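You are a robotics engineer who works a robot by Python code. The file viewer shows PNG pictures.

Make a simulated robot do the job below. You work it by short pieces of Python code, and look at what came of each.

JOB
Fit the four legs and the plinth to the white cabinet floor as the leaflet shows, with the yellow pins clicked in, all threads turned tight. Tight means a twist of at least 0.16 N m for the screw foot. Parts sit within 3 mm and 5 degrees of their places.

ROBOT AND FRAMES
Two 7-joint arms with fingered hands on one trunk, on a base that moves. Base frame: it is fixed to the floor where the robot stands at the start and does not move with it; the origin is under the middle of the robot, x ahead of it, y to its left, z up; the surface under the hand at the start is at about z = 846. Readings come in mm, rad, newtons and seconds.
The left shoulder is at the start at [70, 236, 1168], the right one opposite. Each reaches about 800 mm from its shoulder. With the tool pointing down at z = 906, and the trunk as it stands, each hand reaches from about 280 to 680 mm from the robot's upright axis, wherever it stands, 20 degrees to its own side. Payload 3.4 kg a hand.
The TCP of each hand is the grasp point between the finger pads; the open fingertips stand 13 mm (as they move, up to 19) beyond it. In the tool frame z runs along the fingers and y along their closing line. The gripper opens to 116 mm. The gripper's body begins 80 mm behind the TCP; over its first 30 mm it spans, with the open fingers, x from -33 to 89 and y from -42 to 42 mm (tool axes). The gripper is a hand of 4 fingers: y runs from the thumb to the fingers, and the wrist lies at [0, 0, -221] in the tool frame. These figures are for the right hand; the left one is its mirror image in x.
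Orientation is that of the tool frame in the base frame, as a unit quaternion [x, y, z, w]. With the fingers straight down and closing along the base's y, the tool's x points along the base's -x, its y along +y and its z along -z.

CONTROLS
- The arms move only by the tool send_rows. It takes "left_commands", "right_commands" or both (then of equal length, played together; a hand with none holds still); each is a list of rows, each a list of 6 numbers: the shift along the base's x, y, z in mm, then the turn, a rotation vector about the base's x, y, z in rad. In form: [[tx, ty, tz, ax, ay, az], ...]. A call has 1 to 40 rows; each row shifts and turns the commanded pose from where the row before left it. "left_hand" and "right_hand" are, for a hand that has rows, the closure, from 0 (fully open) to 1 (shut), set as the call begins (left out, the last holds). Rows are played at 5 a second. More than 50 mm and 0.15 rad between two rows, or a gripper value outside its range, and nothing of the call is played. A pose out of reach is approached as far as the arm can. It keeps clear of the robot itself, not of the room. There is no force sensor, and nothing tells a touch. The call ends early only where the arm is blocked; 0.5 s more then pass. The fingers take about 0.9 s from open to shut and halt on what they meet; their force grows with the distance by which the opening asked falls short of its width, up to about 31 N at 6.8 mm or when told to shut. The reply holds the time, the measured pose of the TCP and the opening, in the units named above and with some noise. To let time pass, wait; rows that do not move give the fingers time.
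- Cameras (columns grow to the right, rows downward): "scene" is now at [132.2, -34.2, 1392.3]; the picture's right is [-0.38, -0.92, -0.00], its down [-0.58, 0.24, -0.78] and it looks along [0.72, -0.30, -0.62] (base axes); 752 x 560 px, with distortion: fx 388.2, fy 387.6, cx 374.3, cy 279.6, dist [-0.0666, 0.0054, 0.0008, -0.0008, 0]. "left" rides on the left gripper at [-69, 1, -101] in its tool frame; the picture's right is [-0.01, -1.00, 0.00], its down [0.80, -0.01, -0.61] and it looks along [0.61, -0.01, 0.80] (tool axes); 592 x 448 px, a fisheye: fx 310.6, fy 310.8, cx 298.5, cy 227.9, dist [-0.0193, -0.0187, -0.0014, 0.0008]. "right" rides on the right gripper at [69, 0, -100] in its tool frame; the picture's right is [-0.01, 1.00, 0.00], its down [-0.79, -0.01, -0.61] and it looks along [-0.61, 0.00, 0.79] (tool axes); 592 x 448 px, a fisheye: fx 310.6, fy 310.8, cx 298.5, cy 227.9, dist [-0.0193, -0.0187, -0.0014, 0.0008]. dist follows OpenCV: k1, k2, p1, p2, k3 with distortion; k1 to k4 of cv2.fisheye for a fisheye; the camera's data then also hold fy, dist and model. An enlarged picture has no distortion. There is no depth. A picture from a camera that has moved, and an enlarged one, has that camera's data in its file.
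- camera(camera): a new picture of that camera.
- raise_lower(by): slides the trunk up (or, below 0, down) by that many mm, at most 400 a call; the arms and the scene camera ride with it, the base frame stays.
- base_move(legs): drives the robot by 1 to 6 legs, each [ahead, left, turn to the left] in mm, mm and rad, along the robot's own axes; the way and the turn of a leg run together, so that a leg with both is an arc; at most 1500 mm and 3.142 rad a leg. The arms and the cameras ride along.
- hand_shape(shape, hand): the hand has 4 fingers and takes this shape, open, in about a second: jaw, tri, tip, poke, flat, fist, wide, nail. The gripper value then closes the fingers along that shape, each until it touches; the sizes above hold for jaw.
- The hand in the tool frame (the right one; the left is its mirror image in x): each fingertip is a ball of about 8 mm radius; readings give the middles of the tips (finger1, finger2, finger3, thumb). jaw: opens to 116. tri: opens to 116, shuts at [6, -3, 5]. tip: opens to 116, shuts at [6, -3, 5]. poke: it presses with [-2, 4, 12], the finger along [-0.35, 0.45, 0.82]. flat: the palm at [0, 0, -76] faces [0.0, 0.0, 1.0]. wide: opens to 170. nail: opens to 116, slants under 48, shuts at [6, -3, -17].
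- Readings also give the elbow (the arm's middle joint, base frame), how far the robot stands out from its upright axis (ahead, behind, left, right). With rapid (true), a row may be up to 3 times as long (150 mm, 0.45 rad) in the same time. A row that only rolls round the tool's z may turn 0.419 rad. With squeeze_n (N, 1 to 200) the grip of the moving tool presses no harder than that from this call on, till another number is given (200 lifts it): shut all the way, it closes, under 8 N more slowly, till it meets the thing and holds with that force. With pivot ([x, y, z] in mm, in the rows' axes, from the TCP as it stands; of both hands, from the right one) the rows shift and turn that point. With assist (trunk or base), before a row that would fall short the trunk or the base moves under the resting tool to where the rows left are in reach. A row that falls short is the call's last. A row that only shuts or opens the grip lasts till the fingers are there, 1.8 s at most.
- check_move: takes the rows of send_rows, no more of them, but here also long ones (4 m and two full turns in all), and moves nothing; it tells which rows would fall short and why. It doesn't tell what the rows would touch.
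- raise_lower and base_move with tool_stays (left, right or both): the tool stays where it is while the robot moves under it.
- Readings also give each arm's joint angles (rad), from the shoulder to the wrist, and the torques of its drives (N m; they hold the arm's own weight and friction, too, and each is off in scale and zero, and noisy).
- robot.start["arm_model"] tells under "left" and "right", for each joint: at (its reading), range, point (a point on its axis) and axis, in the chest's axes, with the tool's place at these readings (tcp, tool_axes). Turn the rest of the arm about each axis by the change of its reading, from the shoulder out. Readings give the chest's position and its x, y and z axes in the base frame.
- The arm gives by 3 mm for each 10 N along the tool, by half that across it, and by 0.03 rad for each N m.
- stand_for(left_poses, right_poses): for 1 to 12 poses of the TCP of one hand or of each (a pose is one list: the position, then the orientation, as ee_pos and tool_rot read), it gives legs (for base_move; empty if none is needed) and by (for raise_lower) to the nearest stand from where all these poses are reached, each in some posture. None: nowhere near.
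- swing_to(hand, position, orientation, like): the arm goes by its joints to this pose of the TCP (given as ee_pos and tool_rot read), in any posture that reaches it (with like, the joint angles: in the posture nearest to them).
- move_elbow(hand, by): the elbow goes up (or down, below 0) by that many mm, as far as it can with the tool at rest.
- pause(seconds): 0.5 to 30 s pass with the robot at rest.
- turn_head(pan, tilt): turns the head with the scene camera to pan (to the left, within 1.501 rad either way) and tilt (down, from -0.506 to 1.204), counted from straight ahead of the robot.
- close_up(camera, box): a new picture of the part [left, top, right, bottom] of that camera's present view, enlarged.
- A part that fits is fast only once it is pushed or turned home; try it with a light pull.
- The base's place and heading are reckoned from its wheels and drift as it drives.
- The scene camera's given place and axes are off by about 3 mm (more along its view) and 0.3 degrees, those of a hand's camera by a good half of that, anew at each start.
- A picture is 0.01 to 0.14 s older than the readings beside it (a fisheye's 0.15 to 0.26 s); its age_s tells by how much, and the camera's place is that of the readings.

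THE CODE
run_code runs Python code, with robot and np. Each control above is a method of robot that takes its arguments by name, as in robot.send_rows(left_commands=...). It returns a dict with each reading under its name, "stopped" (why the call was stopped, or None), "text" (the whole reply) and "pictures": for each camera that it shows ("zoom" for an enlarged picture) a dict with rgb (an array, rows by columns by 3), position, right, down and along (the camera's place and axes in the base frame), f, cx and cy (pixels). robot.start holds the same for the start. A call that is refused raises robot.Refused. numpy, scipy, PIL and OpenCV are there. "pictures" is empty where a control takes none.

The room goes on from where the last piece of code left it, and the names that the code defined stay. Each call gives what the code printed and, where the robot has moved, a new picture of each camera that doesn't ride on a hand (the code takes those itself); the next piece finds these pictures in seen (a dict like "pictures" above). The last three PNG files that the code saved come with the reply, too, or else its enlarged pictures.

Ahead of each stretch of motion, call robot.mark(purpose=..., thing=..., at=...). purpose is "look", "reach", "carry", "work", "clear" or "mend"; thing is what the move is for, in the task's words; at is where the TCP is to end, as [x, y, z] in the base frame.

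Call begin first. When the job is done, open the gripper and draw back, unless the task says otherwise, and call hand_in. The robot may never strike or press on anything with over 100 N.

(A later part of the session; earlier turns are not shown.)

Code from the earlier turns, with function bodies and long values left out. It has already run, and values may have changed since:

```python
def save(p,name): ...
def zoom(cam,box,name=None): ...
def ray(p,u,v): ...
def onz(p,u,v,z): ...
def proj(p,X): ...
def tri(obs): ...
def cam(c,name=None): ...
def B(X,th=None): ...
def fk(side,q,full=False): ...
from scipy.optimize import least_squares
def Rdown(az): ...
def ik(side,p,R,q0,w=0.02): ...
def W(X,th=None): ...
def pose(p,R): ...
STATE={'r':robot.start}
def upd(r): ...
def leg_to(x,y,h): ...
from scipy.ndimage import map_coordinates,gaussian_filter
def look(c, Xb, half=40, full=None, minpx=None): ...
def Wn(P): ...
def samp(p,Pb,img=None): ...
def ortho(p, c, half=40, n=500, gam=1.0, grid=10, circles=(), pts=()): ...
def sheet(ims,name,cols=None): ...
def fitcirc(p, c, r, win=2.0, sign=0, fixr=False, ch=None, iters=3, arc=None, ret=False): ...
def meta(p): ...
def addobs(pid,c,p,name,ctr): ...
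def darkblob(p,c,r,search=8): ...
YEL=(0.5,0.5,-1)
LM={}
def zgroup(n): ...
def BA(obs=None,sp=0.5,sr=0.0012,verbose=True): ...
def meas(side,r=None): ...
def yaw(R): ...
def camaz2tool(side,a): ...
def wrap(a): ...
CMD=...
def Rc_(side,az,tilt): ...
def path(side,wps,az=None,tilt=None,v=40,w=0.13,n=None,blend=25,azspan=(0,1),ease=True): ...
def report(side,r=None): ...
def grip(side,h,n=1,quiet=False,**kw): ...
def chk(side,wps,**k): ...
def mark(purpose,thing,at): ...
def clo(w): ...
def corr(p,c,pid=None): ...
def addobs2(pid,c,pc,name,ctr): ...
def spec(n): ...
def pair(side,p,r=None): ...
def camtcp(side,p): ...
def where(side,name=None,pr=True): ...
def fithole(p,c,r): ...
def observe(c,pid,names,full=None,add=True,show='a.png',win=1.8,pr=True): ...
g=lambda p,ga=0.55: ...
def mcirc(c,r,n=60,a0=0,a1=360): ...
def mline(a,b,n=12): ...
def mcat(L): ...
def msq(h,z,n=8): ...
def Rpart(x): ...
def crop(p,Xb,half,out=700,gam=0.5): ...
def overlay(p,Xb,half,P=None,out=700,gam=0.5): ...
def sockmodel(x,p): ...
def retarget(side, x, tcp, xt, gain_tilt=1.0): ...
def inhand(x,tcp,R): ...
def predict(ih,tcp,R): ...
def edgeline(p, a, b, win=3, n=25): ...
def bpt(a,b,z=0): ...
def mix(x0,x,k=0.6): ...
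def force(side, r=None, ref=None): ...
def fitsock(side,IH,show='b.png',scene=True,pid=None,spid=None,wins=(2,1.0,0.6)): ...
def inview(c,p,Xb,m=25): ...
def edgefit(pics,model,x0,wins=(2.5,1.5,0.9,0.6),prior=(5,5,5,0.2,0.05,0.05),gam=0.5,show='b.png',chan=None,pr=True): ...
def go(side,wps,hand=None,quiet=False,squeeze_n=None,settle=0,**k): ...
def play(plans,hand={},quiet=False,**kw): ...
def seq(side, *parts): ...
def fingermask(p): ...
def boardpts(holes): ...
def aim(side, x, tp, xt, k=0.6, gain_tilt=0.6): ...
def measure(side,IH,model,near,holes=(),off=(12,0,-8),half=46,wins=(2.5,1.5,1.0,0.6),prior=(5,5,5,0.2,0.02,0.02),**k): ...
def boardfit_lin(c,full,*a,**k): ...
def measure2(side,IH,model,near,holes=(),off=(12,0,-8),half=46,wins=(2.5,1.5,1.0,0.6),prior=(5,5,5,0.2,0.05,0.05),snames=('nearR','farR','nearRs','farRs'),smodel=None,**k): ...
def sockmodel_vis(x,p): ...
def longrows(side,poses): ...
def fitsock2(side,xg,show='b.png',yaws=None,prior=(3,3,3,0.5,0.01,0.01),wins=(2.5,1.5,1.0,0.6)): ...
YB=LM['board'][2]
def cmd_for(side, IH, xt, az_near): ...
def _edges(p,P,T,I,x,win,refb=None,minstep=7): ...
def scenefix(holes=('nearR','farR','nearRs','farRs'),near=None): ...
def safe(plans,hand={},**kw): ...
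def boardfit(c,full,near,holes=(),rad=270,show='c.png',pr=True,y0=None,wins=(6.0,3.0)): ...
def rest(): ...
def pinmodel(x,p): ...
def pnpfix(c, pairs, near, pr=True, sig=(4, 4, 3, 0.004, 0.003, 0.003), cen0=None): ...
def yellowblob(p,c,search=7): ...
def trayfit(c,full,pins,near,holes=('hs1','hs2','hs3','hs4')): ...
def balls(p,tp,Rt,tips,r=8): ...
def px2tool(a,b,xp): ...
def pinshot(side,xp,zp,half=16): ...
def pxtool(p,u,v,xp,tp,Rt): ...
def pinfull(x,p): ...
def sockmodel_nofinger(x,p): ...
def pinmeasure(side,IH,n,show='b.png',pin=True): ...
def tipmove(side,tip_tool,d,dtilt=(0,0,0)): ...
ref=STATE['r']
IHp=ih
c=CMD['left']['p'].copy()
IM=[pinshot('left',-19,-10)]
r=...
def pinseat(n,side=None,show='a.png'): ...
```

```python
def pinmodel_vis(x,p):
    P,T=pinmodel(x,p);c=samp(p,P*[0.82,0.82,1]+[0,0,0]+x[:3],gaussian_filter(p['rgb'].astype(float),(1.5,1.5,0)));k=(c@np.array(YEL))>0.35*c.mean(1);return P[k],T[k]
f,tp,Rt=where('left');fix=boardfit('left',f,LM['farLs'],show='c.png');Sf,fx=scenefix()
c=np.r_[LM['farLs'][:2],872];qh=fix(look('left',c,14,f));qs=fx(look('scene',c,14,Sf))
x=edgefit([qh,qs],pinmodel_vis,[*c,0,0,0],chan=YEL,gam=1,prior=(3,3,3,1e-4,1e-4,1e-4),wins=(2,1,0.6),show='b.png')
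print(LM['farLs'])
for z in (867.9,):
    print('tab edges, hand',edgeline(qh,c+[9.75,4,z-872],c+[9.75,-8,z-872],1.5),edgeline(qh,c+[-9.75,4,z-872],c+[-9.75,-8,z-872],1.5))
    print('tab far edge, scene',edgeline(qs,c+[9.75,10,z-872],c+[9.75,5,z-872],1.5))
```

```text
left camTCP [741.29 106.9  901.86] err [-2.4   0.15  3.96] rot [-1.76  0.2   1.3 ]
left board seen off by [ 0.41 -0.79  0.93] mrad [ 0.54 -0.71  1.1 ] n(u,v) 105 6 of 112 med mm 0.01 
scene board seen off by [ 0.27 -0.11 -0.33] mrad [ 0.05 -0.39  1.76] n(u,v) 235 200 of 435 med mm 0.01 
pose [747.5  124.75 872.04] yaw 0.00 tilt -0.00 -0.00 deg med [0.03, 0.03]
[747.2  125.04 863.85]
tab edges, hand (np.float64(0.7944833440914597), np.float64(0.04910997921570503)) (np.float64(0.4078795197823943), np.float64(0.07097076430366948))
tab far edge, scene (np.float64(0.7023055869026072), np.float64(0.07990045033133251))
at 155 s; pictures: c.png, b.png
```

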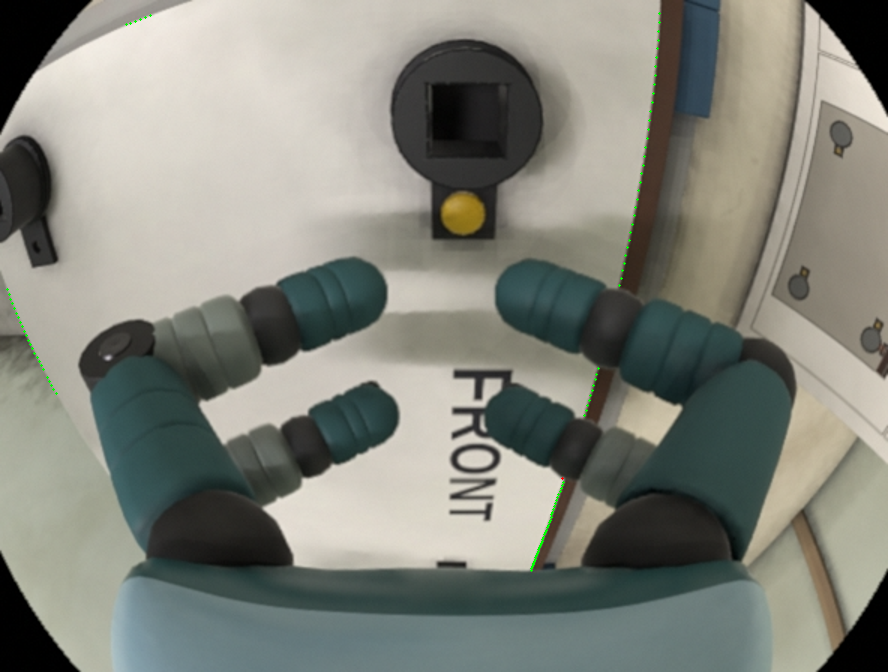

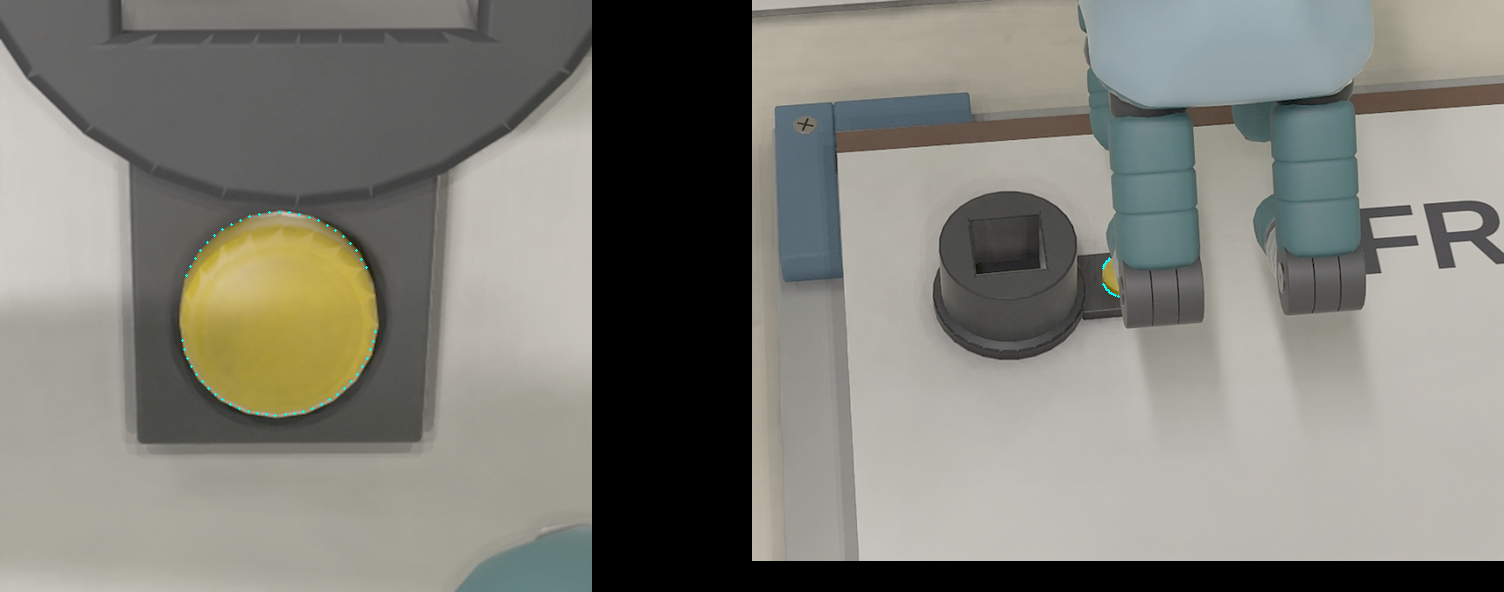

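```python
LM['hp1']=np.r_[LM['p1'][:2],856]
c=CMD['left']['p'].copy();tg=np.r_[LM['p2'][:2]+[1.0,17.4],864]
mark('reach','yellow pin',[tg[0],tg[1],851])
r=safe({'left':path('left',[[730,230,903],tg+[0,-8,22],tg],blend=25,v=35)});rest()
f,tp,Rt=where('left','l.png');fix,o=trayfit('left',f,['p2','p3'],LM['p2']);print('pin in tool',Rt.T@(LM['p2']+fix.y[:3]-tp),STATE['r']['left_fingertips'])
```

```text
left t 158.8 cmd [714.31 399.67 864.  ] az89.7 err [-2.1   1.95  2.4 ] rot(mrad) [-1.78  0.91 -0.84] w 22.4 
   q [ 1.31  0.72 -1.48  1.66 -1.77  1.51  0.83] tq [11.08 -0.41  6.42  1.07 -0.07  0.06  0.1 ] elbow [ 487.18  607.56 1112.6 ]
left camTCP [712.14 400.19 867.05] err [-2.17  0.52  3.05] rot [-1.69  2.51  1.47]
['p2', 'p3', 'hs1', 'hs3']
left marks seen off by [ 0.92 -1.21  0.84] mrad [2.04 0.93 1.16] res [0.06 0.04 0.08 0.02]
pin in tool [19.12 -2.15  1.14] [[-19.0, 19.1, -17.2], [19.5, 19.2, -16.6], [19.0, -18.6, -17.6], [-18.5, -18.8, -17.6]]
at 159 s; pictures: scene, l.png
```

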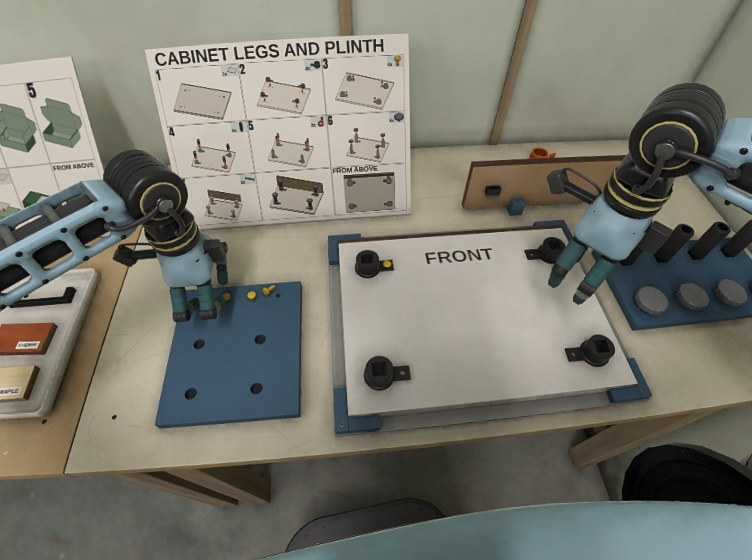

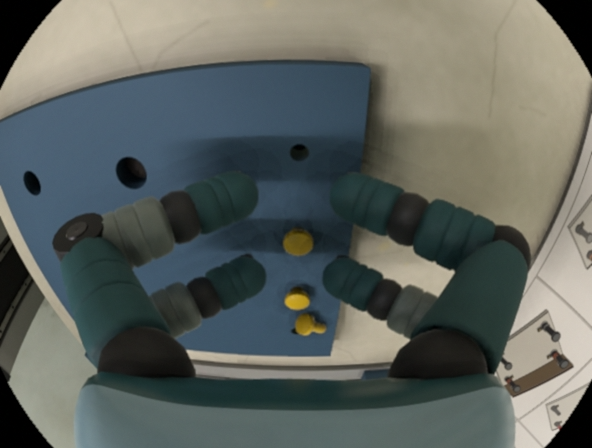

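```python
ref=STATE['r'];c=CMD['left']['p'].copy()
r=go('left',[c+[1.7,0,-6],c+[1.7,0,-14.0]],v=6,quiet=True);rest();report('left')
f,tp,Rt=where('left');fix,o=trayfit('left',f,['p2','p3'],LM['p2']);print('pin in tool',Rt.T@(LM['p2']+fix.y[:3]-tp))
```

```text
left t 161.0 cmd [716.01 399.67 850.  ] az89.7 err [-0.14  2.52  1.9 ] rot(mrad) [-1.78  0.91 -0.84] w 22.4 
   q [ 1.29  0.7  -1.49  1.63 -1.79  1.48  0.81] tq [11.8   0.2   6.41  1.01 -0.03  0.11  0.01] elbow [ 488.33  606.66 1107.8 ]
left camTCP [714.55 400.43 852.86] err [-1.46  0.75  2.86] rot [-0.63  2.28 -0.67]
['p2', 'p3', 'hs1', 'hs3']
left marks seen off by [ 0.3  -0.81  1.01] mrad [0.22 0.98 1.12] res [0.08 0.06 0.08 0.03]
pin in tool [ 18.98   0.88 -13.24]
at 161 s; pictures: scene, 828_zoom.png, 829_zoom.png, 830_zoom.png
```

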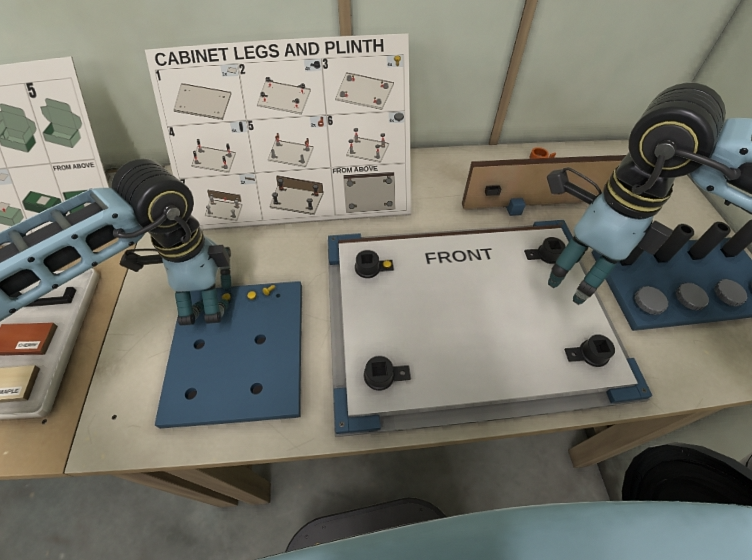

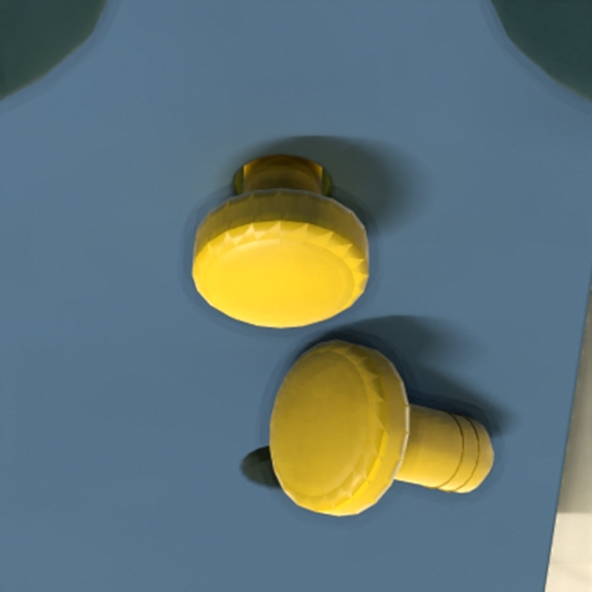

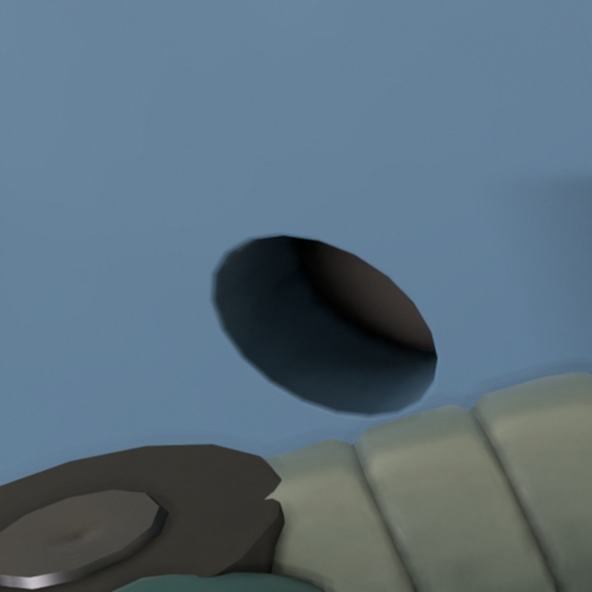

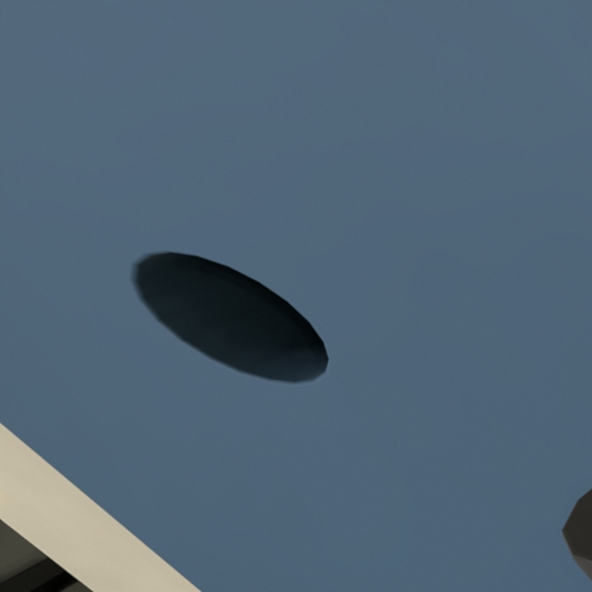

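```python
LYq=[fix(look('left',[722,316,861],20,f))]
c=CMD['left']['p'].copy()
r=go('left',[c+[-0.6,0,0]],n=1,settle=2,hand=1.0,squeeze_n=10);print(r['left_fingertips'])
IM=[pinshot('left',19,-9)]
c=CMD['left']['p'].copy()
mark('carry','yellow pin',np.r_[LM['nearLs'][:2]+[0,-19],860])
r=go('left',[c+[0,-0.3,12]],n=4);rest();print(STATE['r']['left_fingertips']);IM.append(pinshot('left',19,-9))
f,tp,Rt=where('left');fix,o=trayfit('left',f,['p3'],LM['p2']);print('hole axis in tool',Rt.T@(LM['p2']+fix.y[:3]-tp))
sheet(IM,'a.png')
qh=corr(look('left',tp+Rt@[19,0,-4],16,f),'left')
x=edgefit([qh],pinfull,np.r_[tp+Rt@[19,0,-12.6],0,0,0],chan=YEL,gam=1,wins=(1.0,0.7,0.5),prior=(2,2,0.5,1e-3,0.1,0.1))
IHp=inhand(x,tp,Rt);print(IHp[0],'tip in tool',IHp[0]+IHp[1]@[0,0,-19.1])
```

```text
left t 162.6 cmd [715.41 399.67 850.  ] az89.7 err [-1.02  2.18  2.6 ] rot(mrad) [-4.47  0.04 -0.84] w 0.1 
   q [ 1.29  0.7  -1.49  1.63 -1.79  1.49  0.82] tq [11.08  0.26  5.69  0.52 -0.06  0.17  0.09] elbow [ 485.68  606.21 1105.2 ]
[[-19.5, 6.7, -17.8], [19.3, 8.5, -16.7], [18.8, -10.7, -17.1], [-19.0, -5.9, -18.0]]
left t 163.9 cmd [715.41 399.37 862.  ] az89.7 err [-0.67  2.86  1.7 ] rot(mrad) [-1.78  0.91 -0.84] w 0.3 
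   q [ 1.31  0.71 -1.47  1.64 -1.77  1.51  0.82] tq [12.11 -0.37  6.39  0.75 -0.06  0.14  0.02] elbow [ 486.    605.45 1108.5 ]
[[-18.8, 6.3, -18.9], [19.3, 8.5, -16.7], [18.8, -10.7, -17.1], [-19.3, -6.4, -19.1]]
left camTCP [713.98 400.17 863.98] err [-1.42  0.8   1.98] rot [-1.08  0.2   0.66]
['p3', 'hs1', 'hs3', 'hs4']
left marks seen off by [ 0.4  -1.15  0.21] mrad [-0.06  1.33  0.2 ] res [0.09 0.1  0.05 0.11]
hole axis in tool [19.06  0.21 -1.31]
pose [714.75 382.16 876.44] yaw 0.00 tilt -0.52 2.51 deg med [0.05]
[ 18.03  -0.83 -12.44] tip in tool [18.18  0.    6.64]
at 164 s; pictures: scene, a.png, b.png
```

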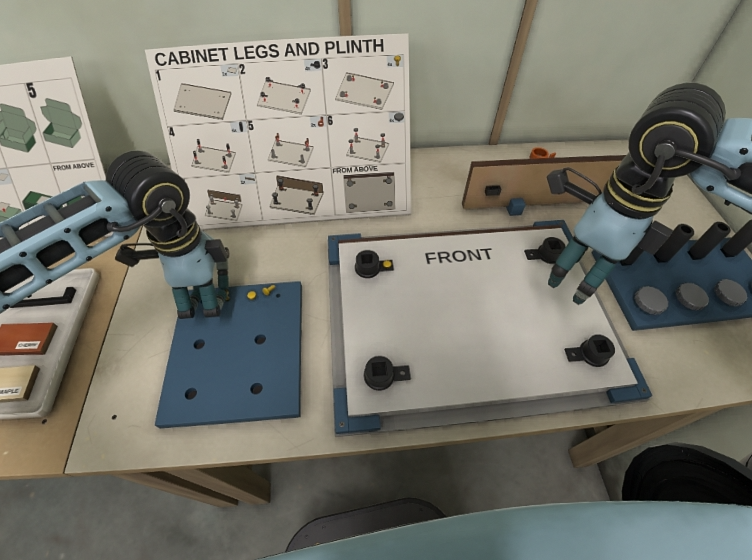

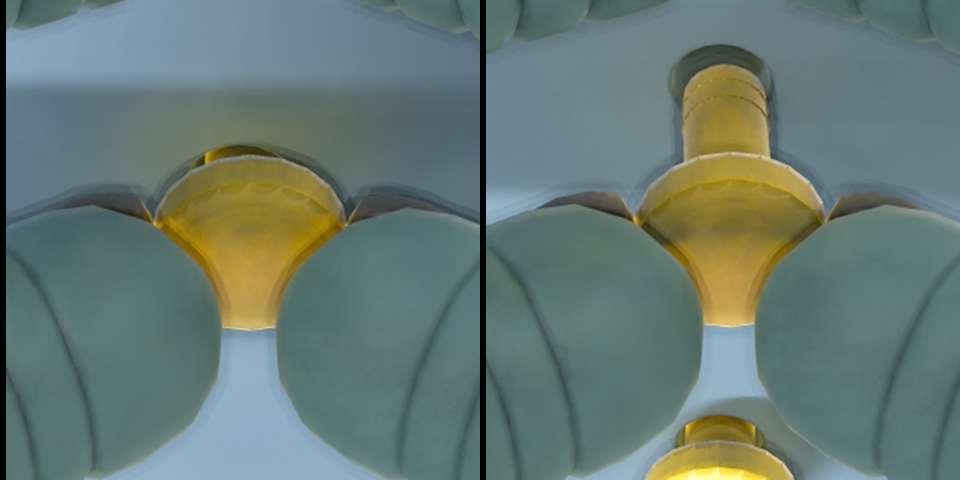

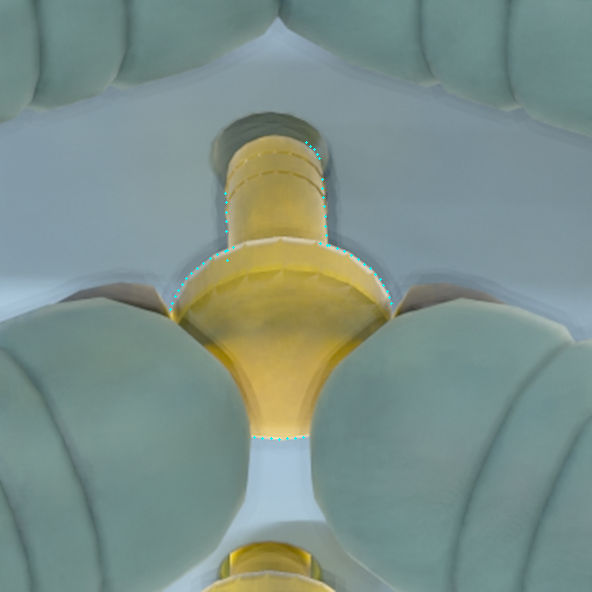

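```python
def pin_cmd(side,IHp,n,az_near,h,gain=0.8):
    c=CMD[side];Rn=Rc_(side,az_near,np.zeros(3));ax=Rn@IHp[1][:,2];tl=np.cross(ax,[0,0,1.])*gain
    return np.r_[LM[n+'s'][:2],867.9+h]-Rc_(side,az_near,tl)@(IHp[0]+IHp[1]@[0,0,-19.1]),tl
c=CMD['left']['p'].copy();az=-np.pi/2+YB
p,tl=pin_cmd('left',IHp,'nearL',az,1.5);p+=[0.3,-0.5,0];print(p,tl)
r=safe({'left':seq('left',([c+[0,0,48],[p[0],p[1],910],p],dict(az=az,tilt=tl,blend=22,v=26,w=0.14,azspan=(0.07,0.9))))});rest()
print(STATE['r']['left_fingertips'])
cam('left','l.png')
dh,db,ih=pinmeasure('left',IHp,'nearL')
```

```text
[562.66 107.22 876.16] [-0.01  0.03  0.  ]
left t 170.9 cmd [562.66 107.22 876.16] az-90.3 err [-1.05  1.57  0.74] rot(mrad) [4.99 1.8  3.54] w 0.3 
   q [ 1.39 -0.04 -1.64  1.68 -1.72  1.52 -1.52] tq [ 9.18 -1.58  6.28  0.43  0.   -0.04  0.05] elbow [ 555.11  415.24 1120.  ]
[[-18.8, 6.3, -18.9], [19.3, 8.5, -16.7], [18.8, -10.7, -17.1], [-19.3, -6.4, -19.1]]
left camTCP [561.41 108.28 877.6 ] err [-1.25  1.06  1.44] rot [3.97 2.95 3.73]
socket seen off [ 0.55 -0.34  0.58] yaw -90.6
pose [561.16 126.08 889.97] yaw -179.82 tilt 2.26 0.37 deg med [0.03]
in hand [ 17.77  -0.73 -12.4 ] tip in tool [18.57 -0.13  6.68] 
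 tip - tab hole [-1.53  1.32  2.68]  tip - board hole [-1.72  1.31  6.5 ]
at 171 s; pictures: scene, l.png, b.png
```

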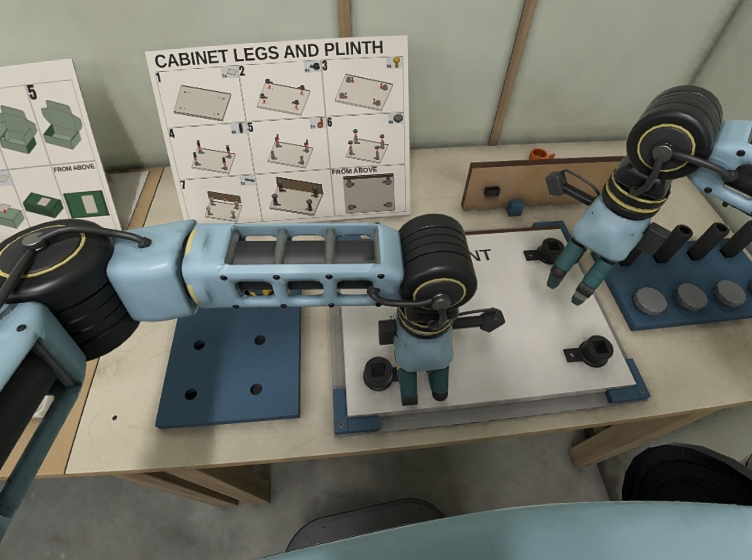

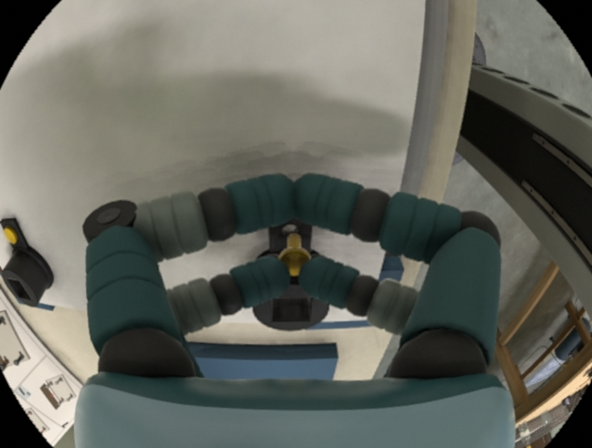

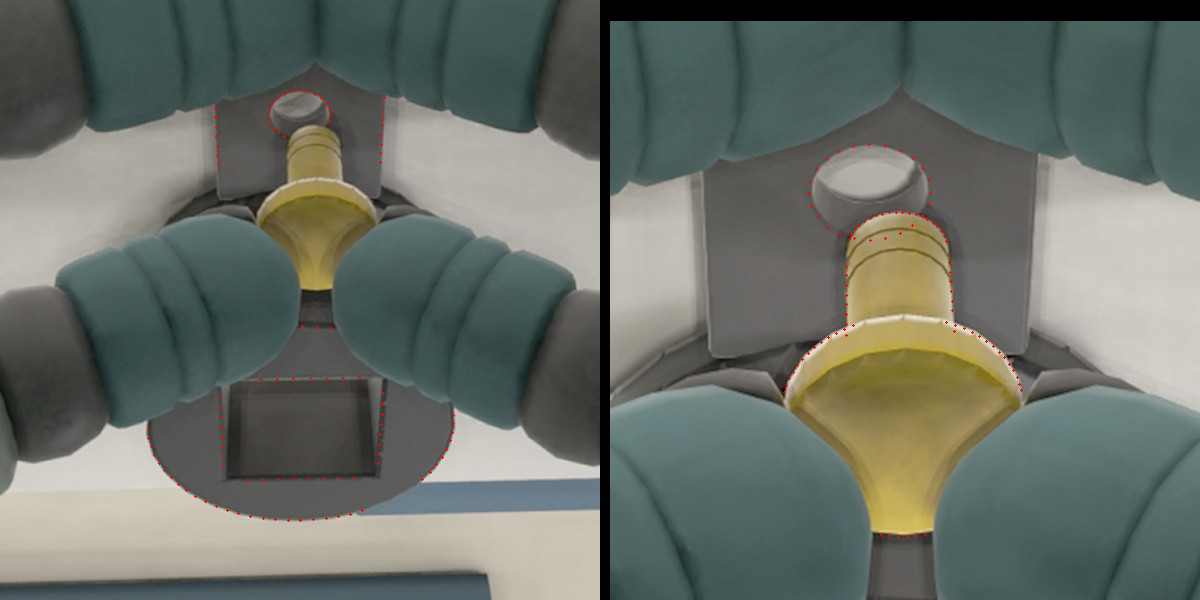

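```python
ref=STATE['r'];c=CMD['left']['p'].copy();IHp=ih
r=play({'left':seq('left',([c+[1.3,-1.1,-1.2]],dict(n=2)),([c+[1.3,-1.1,-5.5]],dict(n=2,ease=False)))});rest();print('F',force('left',None,ref),STATE['r']['left_fingertips'])
dh,db,ih=pinmeasure('left',IHp,'nearL')
```

```text
left t 172.5 cmd [563.96 106.12 870.66] az-90.3 err [-1.37  2.52  3.74] rot(mrad) [1.43 3.62 3.6 ] w 0.3 
   q [ 1.39 -0.04 -1.65  1.67 -1.73  1.51 -1.52] tq [ 9.23 -2.38  6.25  0.6  -0.02  0.01  0.04] elbow [ 557.28  410.76 1117.8 ]
F [ 0.13  0.3  -0.54] [[-18.8, 6.3, -18.9], [19.3, 8.5, -16.7], [18.8, -10.7, -17.1], [-19.3, -6.4, -19.1]]
left camTCP [562.91 108.16 873.43] err [-1.05  2.04  2.77] rot [2.85 2.89 3.78]
socket seen off [0.64 0.85 0.91] yaw -90.4
pose [562.51 125.91 885.76] yaw -179.81 tilt 2.56 -1.69 deg med [0.04]
in hand [ 17.7   -0.88 -12.37] tip in tool [18.63  0.41  6.66] 
 tip - tab hole [ 0.3   0.07 -1.85]  tip - board hole [0.23 0.06 1.98]
at 173 s; pictures: scene, b.png
```

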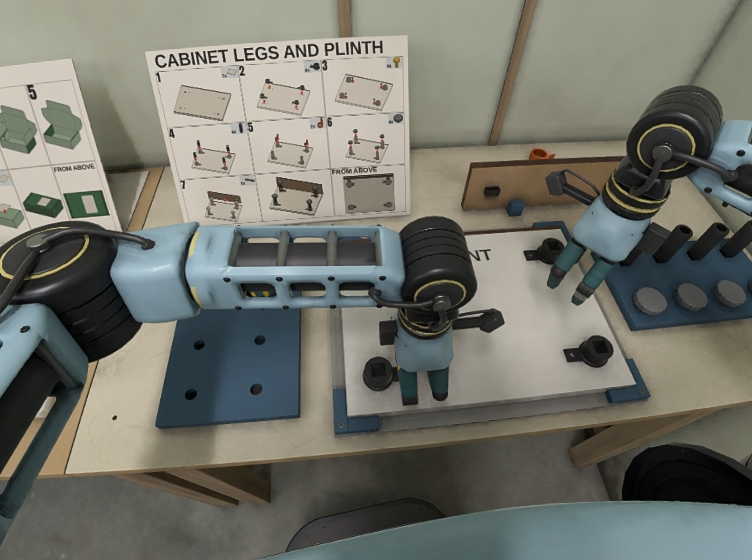

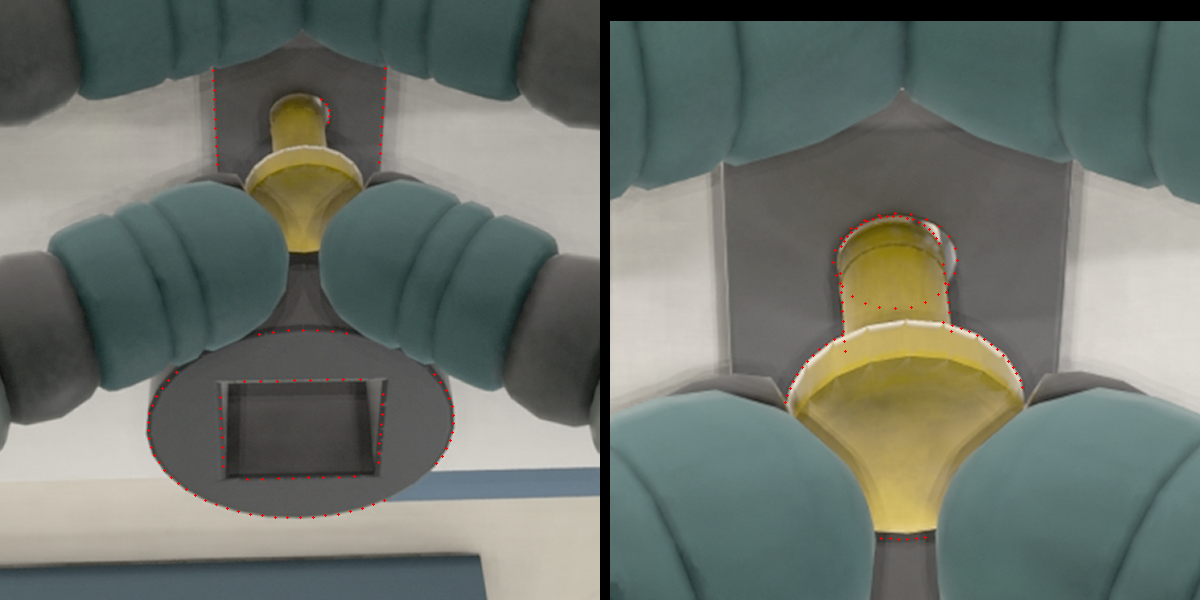

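```python
mark('work','yellow pin',[564,106.3,858])
c=CMD['left']['p'].copy()
r=go('left',[c+[0,0.3,-7]],n=3,ease=False);F=force('left',None,ref);print('F',F)
if F[2]<7:
    r=go('left',[c+[0,0.5,-20]],v=3.5);rest();print('F',force('left',None,ref),STATE['r']['left_fingertips'])
    dh,db,ih=pinmeasure('left',IHp,'nearL',pin=False)
```

```text
left t 174.0 cmd [563.96 106.42 863.66] az-90.3 err [-0.51  2.23  5.44] rot(mrad) [5.9  3.58 3.52] w 0.4 
   q [ 1.38 -0.05 -1.66  1.66 -1.73  1.5  -1.53] tq [ 8.78 -1.51  4.93  0.94 -0.18 -0.07  0.11] elbow [ 553.74  412.38 1113.4 ]
F [-0.63  0.69  4.  ]
left t 175.3 cmd [563.96 106.62 850.66] az-90.3 err [-0.14  1.19  8.54] rot(mrad) [9.51 1.79 6.15] w 1.3 
   q [ 1.36 -0.05 -1.68  1.64 -1.75  1.49 -1.53] tq [ 5.53 -1.18  1.21  0.01 -0.04 -0.18  0.08] elbow [ 552.94  409.07 1109.7 ]
F [ 0.47  0.41 15.07] [[-18.8, 6.3, -18.9], [19.4, 9.2, -19.7], [18.7, -10.0, -18.2], [-19.3, -6.4, -19.1]]
left camTCP [562.78 106.98 858.33] err [-1.17  0.37  7.67] rot [10.03  1.13  5.18]
socket seen off [-0.12 -0.55  1.11] yaw -90.2
in hand [ 17.77  -0.73 -12.4 ] tip in tool [18.57 -0.13  6.68] 
 tip - tab hole [  0.27   0.28 -17.01]  tip - board hole [  0.32   0.27 -13.19]
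at 176 s; pictures: scene, b.png
```

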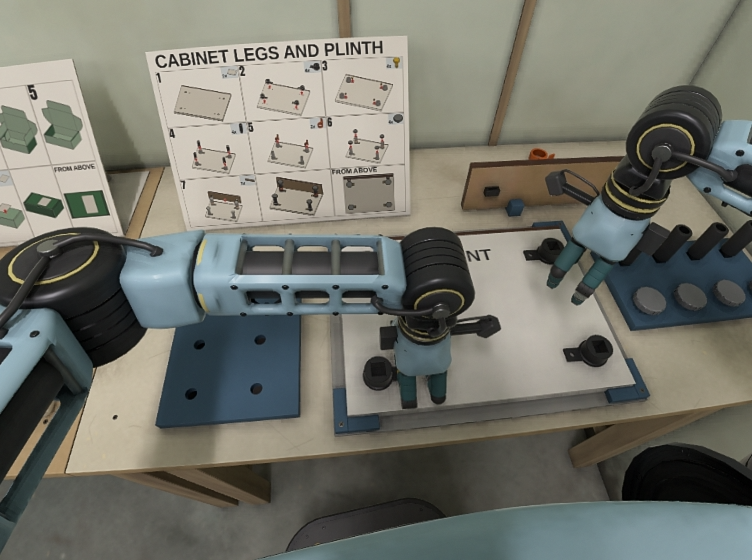

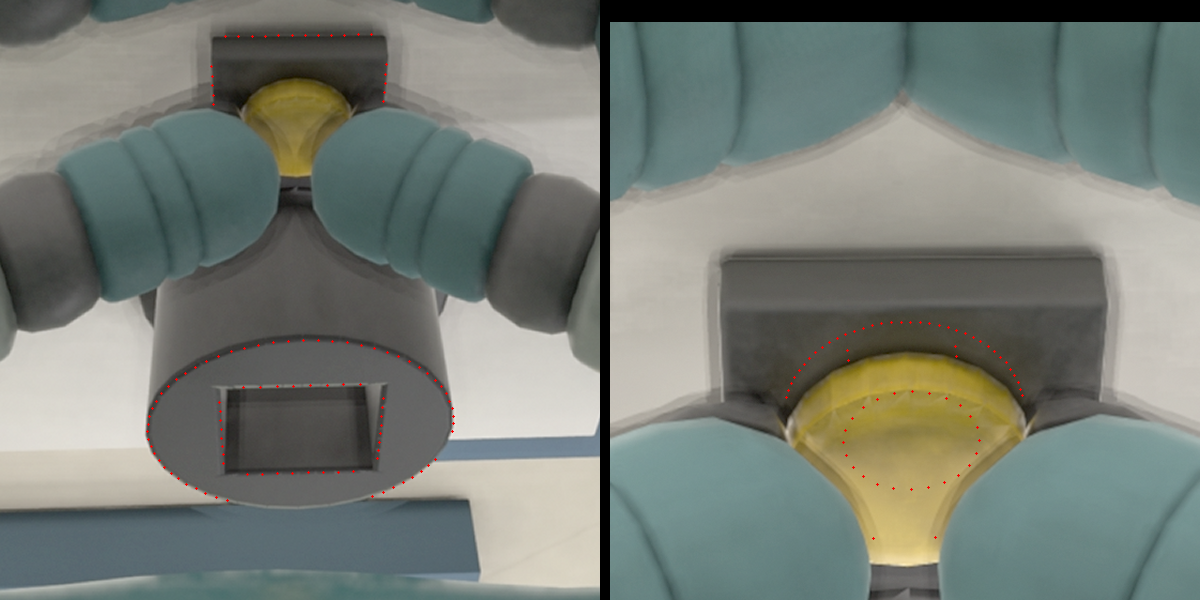

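```python
c=CMD['left']['p'].copy()
r=go('left',[c+[0,0,-2.5]],n=1,quiet=True);print('F',force('left',None,ref))
r=go('left',[c+[0,0,10.2]],n=3,quiet=True);print('F',force('left',None,ref),r['left_fingertips'])
r=go('left',[c+[0,0,14.5]],n=2,quiet=True);print('F',force('left',None,ref),r['left_fingertips'])
f,tp,Rt=where('left');cc=np.r_[LM['nearLs'][:2],873];sheet([overlay(corr(look('left',cc,18,f),'left'),cc,18,out=600,gam=0.6)],'a.png')
```

```text
F [ 0.03  1.1  19.94]
F [ 4.31 -0.57 -3.13] [[-18.8, 6.3, -18.9], [18.9, 8.5, -16.9], [19.4, -7.1, -19.1], [-19.3, -6.4, -19.1]]
F [-0.05  0.19 -1.52] [[-18.8, 6.3, -18.9], [19.2, 5.9, -18.0], [19.7, -4.9, -19.9], [-19.3, -4.8, -19.1]]
left camTCP [563.07 108.52 867.48] err [-0.88  1.9   2.32] rot [2.34 1.57 4.52]
at 179 s; pictures: scene, a.png
```

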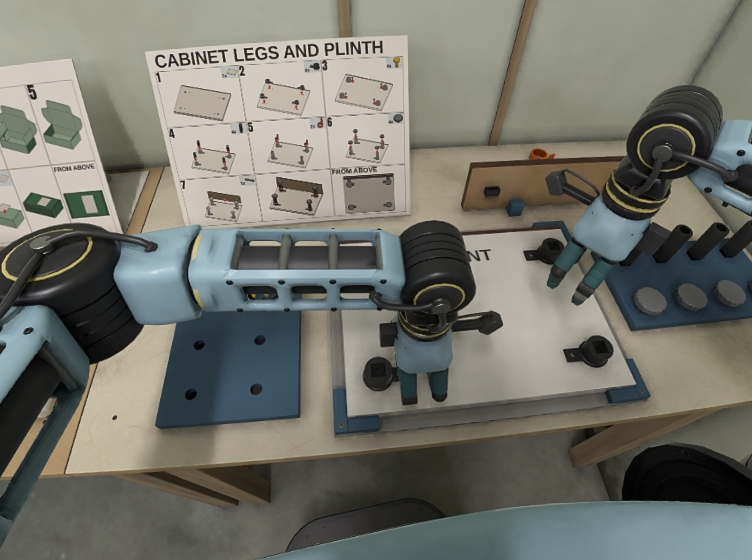

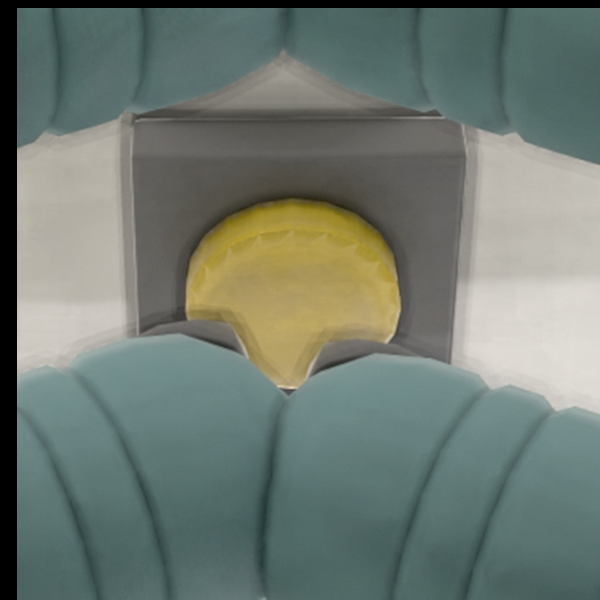

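```python
mark('reach','yellow pin',np.r_[LM['p3'][:2]+[0,19],851])
r=upd(robot.hand_shape(shape='nail',hand='right'))
c=CMD['left']['p'].copy();tg=np.r_[LM['p3'][:2]+[3.0,17.5],866]
pl=path('left',[c+[0,0,55],[650,600,975]],blend=30,tilt=[0,0,0])
pr=path('right',[[690,120,935],tg+[0,-12,28],tg],az=np.radians(450)+YB,blend=30,v=32,azspan=(0,0.7))
print(len(pl[0]),len(pr[0]))
r=safe({'left':pl,'right':pr},{'right':clo(22),'left':clo(40)});rest()
f,tp,Rt=where('right','r.png');fix,o=trayfit('right',f,['p3'],LM['p3']);print('pin in tool',Rt.T@(LM['p3']+fix.y[:3]-tp),STATE['r']['right_fingertips'])
```

```text
17 19
left t 184.6 cmd [650. 600. 975.] az-90.3 err [0.17 1.96 2.4 ] rot(mrad) [-3.56  1.82 -0.84] w 39.5 
   q [ 1.49  1.3  -1.38  1.81 -1.57  1.68 -2.75] tq [ 8.13 -0.3   6.26  0.14  0.01  0.16  0.08] elbow [ 357.03  690.86 1164.3 ]
right t 184.6 cmd [716.13 359.78 866.  ] az449.7 err [ 0.06 -0.85 -2.5 ] rot(mrad) [-3.57  1.82 -2.62] w 22.4 
   q [ 1.38 -0.3  -1.57  0.76 -1.74  1.48 -1.96] tq [13.12 -0.82  3.84  0.53 -0.02  0.03  0.04] elbow [ 569.47   88.4  1119.5 ]
right camTCP [715.73 360.45 864.14] err [-0.4   0.67 -1.86] rot [-4.42  1.36 -2.93]
['p3', 'hs1', 'hs2']
right marks seen off by [1.26 3.11 0.78] mrad [-4.27  0.39 -0.68] res [0.07 0.04 1.01]
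pin in tool [-15.07  -1.23  -1.66] [[19.0, 19.3, -17.8], [-19.1, 18.2, -18.3], [-19.4, -19.0, -17.4], [19.6, -18.5, -17.2]]
at 185 s; pictures: scene, r.png
```

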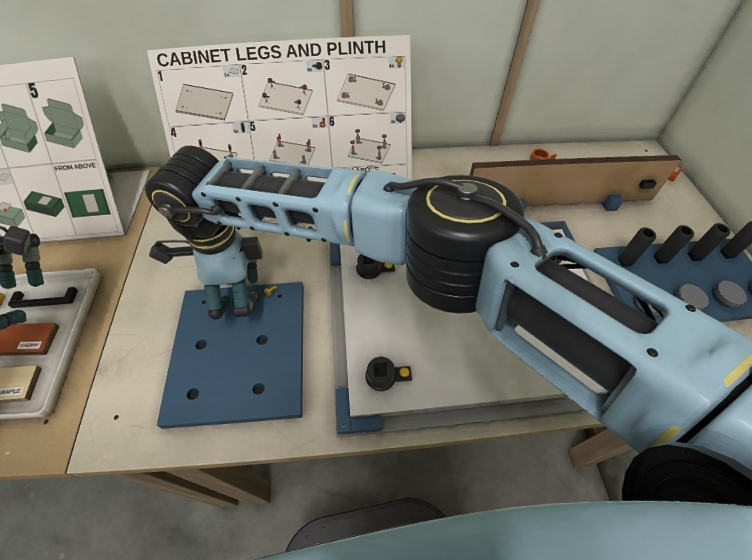

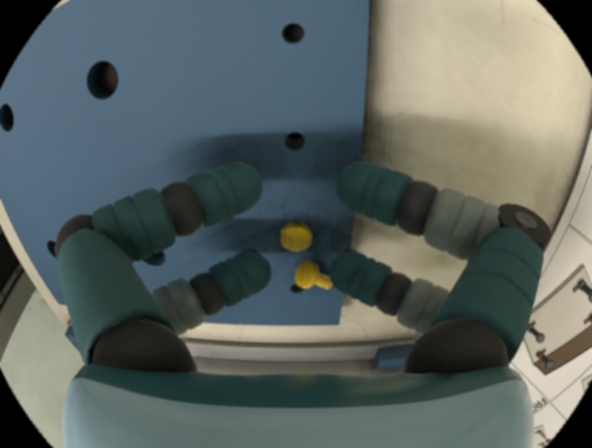

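```python
for n in ['p2','p3','p4']: LM['h'+n]=np.r_[LM[n][:2],856]
def trayfit(c,full,pins,near,holes=('hs1','hs2','hs3','hs4','hp1','hp2'),y0=(0,0,0)):
    pairs=[];pc=corr(full,c);out={};y0=np.array(y0,float)
    for n in list(pins)+list(holes):
        X=LM[n]+[y0[0],y0[1],0];r0=3.5 if n[:2]=='hp' else 8.2
        if not inview(c,pc,X,15): continue
        col=samp(pc,mcirc(X,r0+3,12)[0])
        if (((col[:,2]-col[:,0])>8)&(col[:,2]>col[:,1]+3)).sum()<11 and n[0]=='h': continue
        q=corr(look(c,X,16,full),c)
        if n[0]=='p':
            c0=yellowblob(q,X,4)
            if c0 is None: continue
            x=edgefit([q],pinmodel,[*c0,0,0,0],chan=YEL,prior=(3,3,0.002,1e-4,1e-4,1e-4),gam=1,show=None,pr=False,wins=(1.5,0.8));pairs.append((LM[n],x[:3]));out[n]=x[:3]
        else:
            c1,r_,e=fitcirc(q,darkblob(q,X,r0,5),r0,1.0,1)
            if e<0.1 and abs(r_-r0)<0.35: pairs.append((LM[n],c1));out[n]=c1
    print(list(out));return pnpfix(c,pairs,near,cen0=B(pc['position'])),out
fix,o=trayfit('right',f,['p3'],LM['p3'],y0=(1.2,3,0));print('pin in tool',Rt.T@(LM['p3']+fix.y[:3]-tp))
def fingercal(side,name):
    f,tp,Rt=where(side,pr=False);tips=np.array(STATE['r'][side+'_fingertips']);yy=np.abs(tips[:,1]).mean();data=[];ims=[]
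    for t in [(19,yy),(-19,yy),(-19,-yy),(19,-yy)]:
        t=np.array([*t,-17.3]);c=tp+Rt@t;q=corr(look(side,c,13,f,minpx=25),side);o=B(q['position']);d=(c-o)/np.linalg.norm(c-o)
        a=-Rt[:,1]*np.sign(t[1]);a=a-d*(a@d);a/=np.linalg.norm(a);b=np.cross(d,a);E=[]
        im=gaussian_filter(q['rgb'].astype(float),(1,1,0));g=(im[...,1]-im[...,0])/(im.mean(2)+10)-0.6*np.abs(im[...,2]-im[...,1])/(im.mean(2)+10)
        s=np.linspace(5,10,51)
        for th in np.radians(np.arange(-80,81,8)):
            e=a*np.cos(th)+b*np.sin(th);I=samp(q,c+np.outer(s,e),g);D=-np.gradient(gaussian_filter(I,1.5));E.append(c+e*s[D.argmax()])
        data.append((t,o,np.array(E)));ims.append(overlay(q,c,12,np.array(E),out=300,gam=0.6))
    def res(z):
        out=[]
        for t,o,E in data:
            c=tp+Rt@(t+z[:3]+[0,np.sign(t[1])*z[4],0]);d=E-o;d/=np.linalg.norm(d,axis=1,keepdims=True);out.append(np.linalg.norm(np.cross(c-o,d),axis=1)-z[3])
        return np.concatenate(out)
    z=least_squares(res,[0,0,0,7.4,0],loss='cauchy',f_scale=0.2).x;print(side,'finger offset',z[:3],'radius %.2f dy %.2f'%(z[3],z[4]),'med %.2f'%np.median(np.abs(res(z))));return z,ims
zl,i1=fingercal('left','');zr,i2=fingercal('right','');sheet(i1+i2,'a.png',4)
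```

```text
['p3', 'hs1', 'hp1', 'hp2']
right marks seen off by [ 0.31  3.05 -1.1 ] mrad [-2.59  1.74  1.57] res [0.08 0.06 0.04 0.04]
pin in tool [-15.13  -2.18   0.22]
left finger offset [ 2.09 -0.42  2.56] radius 8.09 dy 0.75 med 0.08
right finger offset [ 0.09 -0.8   2.28] radius 7.93 dy 0.63 med 0.14
at 185 s; pictures: a.png
```

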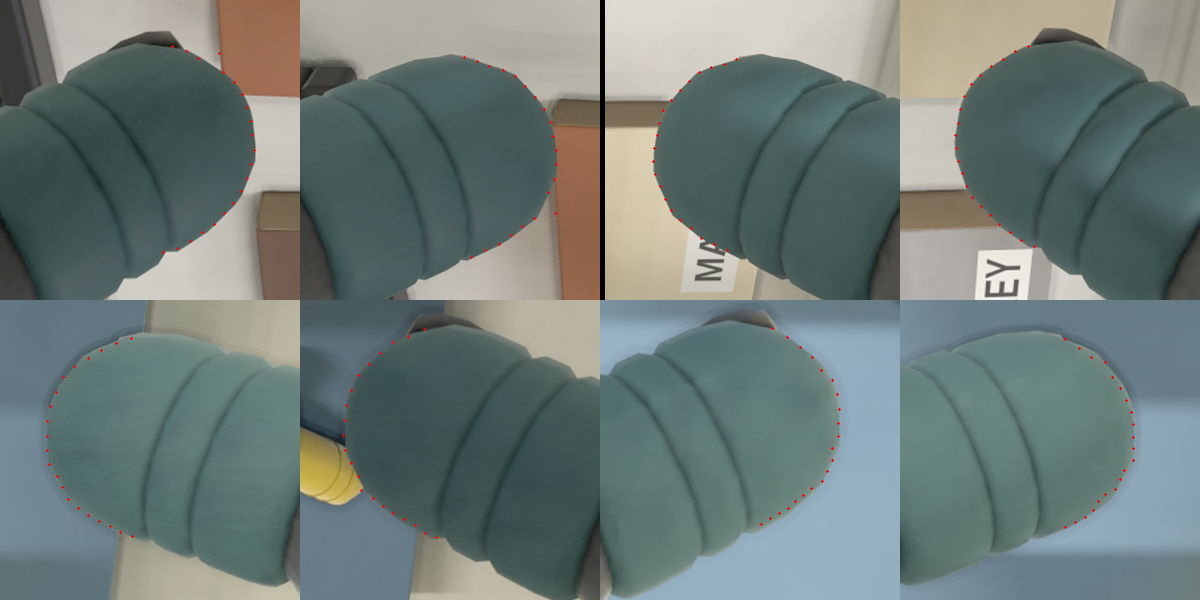

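```python
mark('reach','yellow pin',[714.7,363.5,852.9])
r=go('right',[[714.8,363.5,859],[714.8,363.5,852.9]],v=5,settle=1);rest()
f,tp,Rt=where('right')
c=tp+Rt@[-19,-1,-13];q=corr(look('right',c,16,f),'right')
c0=yellowblob(q,c,5);print(c0)
x=edgefit([q],pinmodel_vis,[*c0,0,0,0],chan=YEL,gam=1,prior=(3,3,0.002,1e-4,1e-4,1e-4),wins=(1.5,0.8),show=None)
print('pin in tool',Rt.T@(x[:3]-tp),'tp',tp)
sheet([overlay(q,c,16,pinmodel(x,q)[0]+x[:3],out=700,gam=0.7)],'a.png')
print(STATE['r']['right_fingertips'])
```

```text
right t 186.3 cmd [714.8 363.5 852.9] az449.7 err [-0.64  0.75 -0.7 ] rot(mrad) [-6.25  0.94 -0.84] w 22.4 
   q [ 1.36 -0.33 -1.59  0.71 -1.75  1.46 -1.98] tq [12.16 -1.86  3.45  0.28 -0.11 -0.1   0.04] elbow [ 565.73   98.42 1118.  ]
right camTCP [716.51 363.86 852.89] err [ 1.71  0.36 -0.01] rot [-5.66  2.78 -0.54]
[715.84 346.12 866.  ]
pose [715.75 345.98 866.  ] yaw -0.00 tilt 0.00 0.00 deg med [0.05]
pin in tool [-17.96  -0.7  -13.  ] tp [716.51 363.86 852.89]
[[19.0, 19.3, -17.8], [-19.1, 18.2, -18.3], [-19.4, -19.0, -17.4], [19.6, -18.5, -17.2]]
at 187 s; pictures: scene, a.png
```

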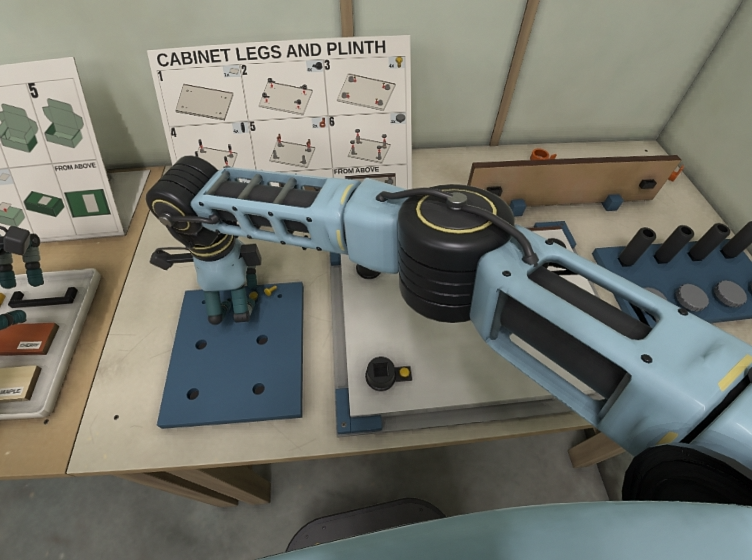

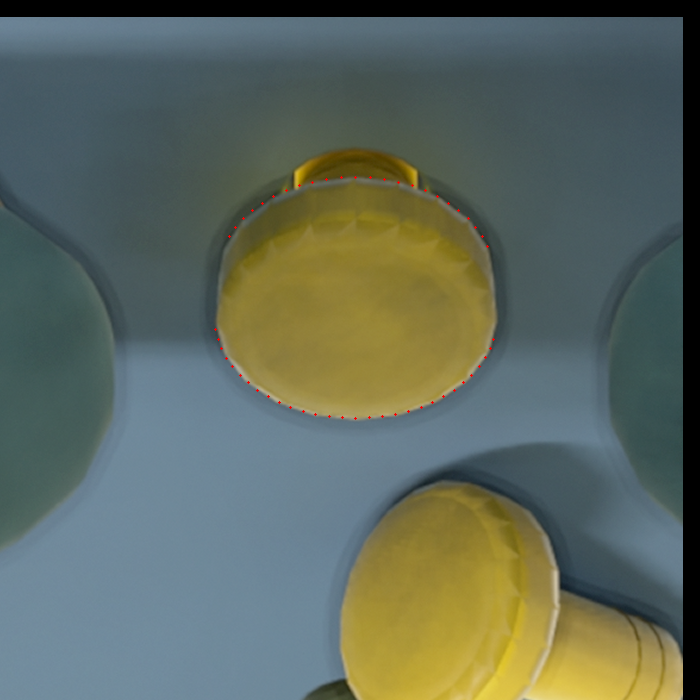

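```python
x=edgefit([q],pinfull,[*x[:3],0,0,0],chan=YEL,gam=1,prior=(3,3,3,1e-4,1e-4,1e-4),wins=(1.0,0.7,0.5),show=None)
print('free z: pin in tool',Rt.T@(x[:3]-tp))
x=edgefit([q],pinmodel,[*x[:3],0,0,0],chan=YEL,gam=1,prior=(3,3,3,1e-4,1e-4,1e-4),wins=(1.0,0.7,0.5),show=None)
print('free z head only: pin in tool',Rt.T@(x[:3]-tp))
print({k:v for k,v in LM.items() if k[0] in 'hp'})
try:
    fx,out=trayfit('right',f,['p3'],LM['p3'],holes=('hs1','hs2','hs3','hs4','hp1','hp2','hp4'),y0=(2.6,3.6,0))
    ff=fx(f);R_=np.stack([ff['right'],ff['down'],ff['along']],1);fc=corr(f,'right');R0_=np.stack([fc['right'],fc['down'],fc['along']],1)
    Xc=R_.T@(W(LM['p3'])-ff['position']);Xw=B(fc['position']+R0_@Xc);print('by tray',Rt.T@(Xw-tp))
except Exception as e: print(e)
save(f,'b.png')
```

```text
pose [715.75 345.08 865.12] yaw 0.00 tilt -0.00 -0.00 deg med [0.02]
free z: pin in tool [-18.85  -0.7  -12.11]
pose [715.75 345.09 865.12] yaw 0.00 tilt -0.00 0.00 deg med [0.03]
free z head only: pin in tool [-18.84  -0.7  -12.11]
{'p1': array([713.49, 422.19, 865.1 ]), 'p2': array([713.31, 382.27, 865.1 ]), 'p3': array([713.13, 342.28, 865.1 ]), 'p4': array([712.91, 302.35, 865.1 ]), 'hs1': array([638.51, 415.64, 856.  ]), 'hs2': array([638.07, 325.67, 856.  ]), 'hs3': array([563.43, 415.99, 856.  ]), 'hs4': array([563.01, 325.9 , 856.  ]), 'hp1': array([713.49, 422.19, 856.  ]), 'hp2': array([713.31, 382.27, 856.  ]), 'hp3': array([713.13, 342.28, 856.  ]), 'hp4': array([712.91, 302.35, 856.  ])}
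['p3', 'hs1', 'hp1', 'hp2']
right marks seen off by [ 2.61  2.28 -0.43] mrad [0.27 1.56 1.1 ] res [0.07 0.03 0.   0.06]
by tray [-19.37  -0.7  -11.67]
at 187 s; pictures: b.png
```

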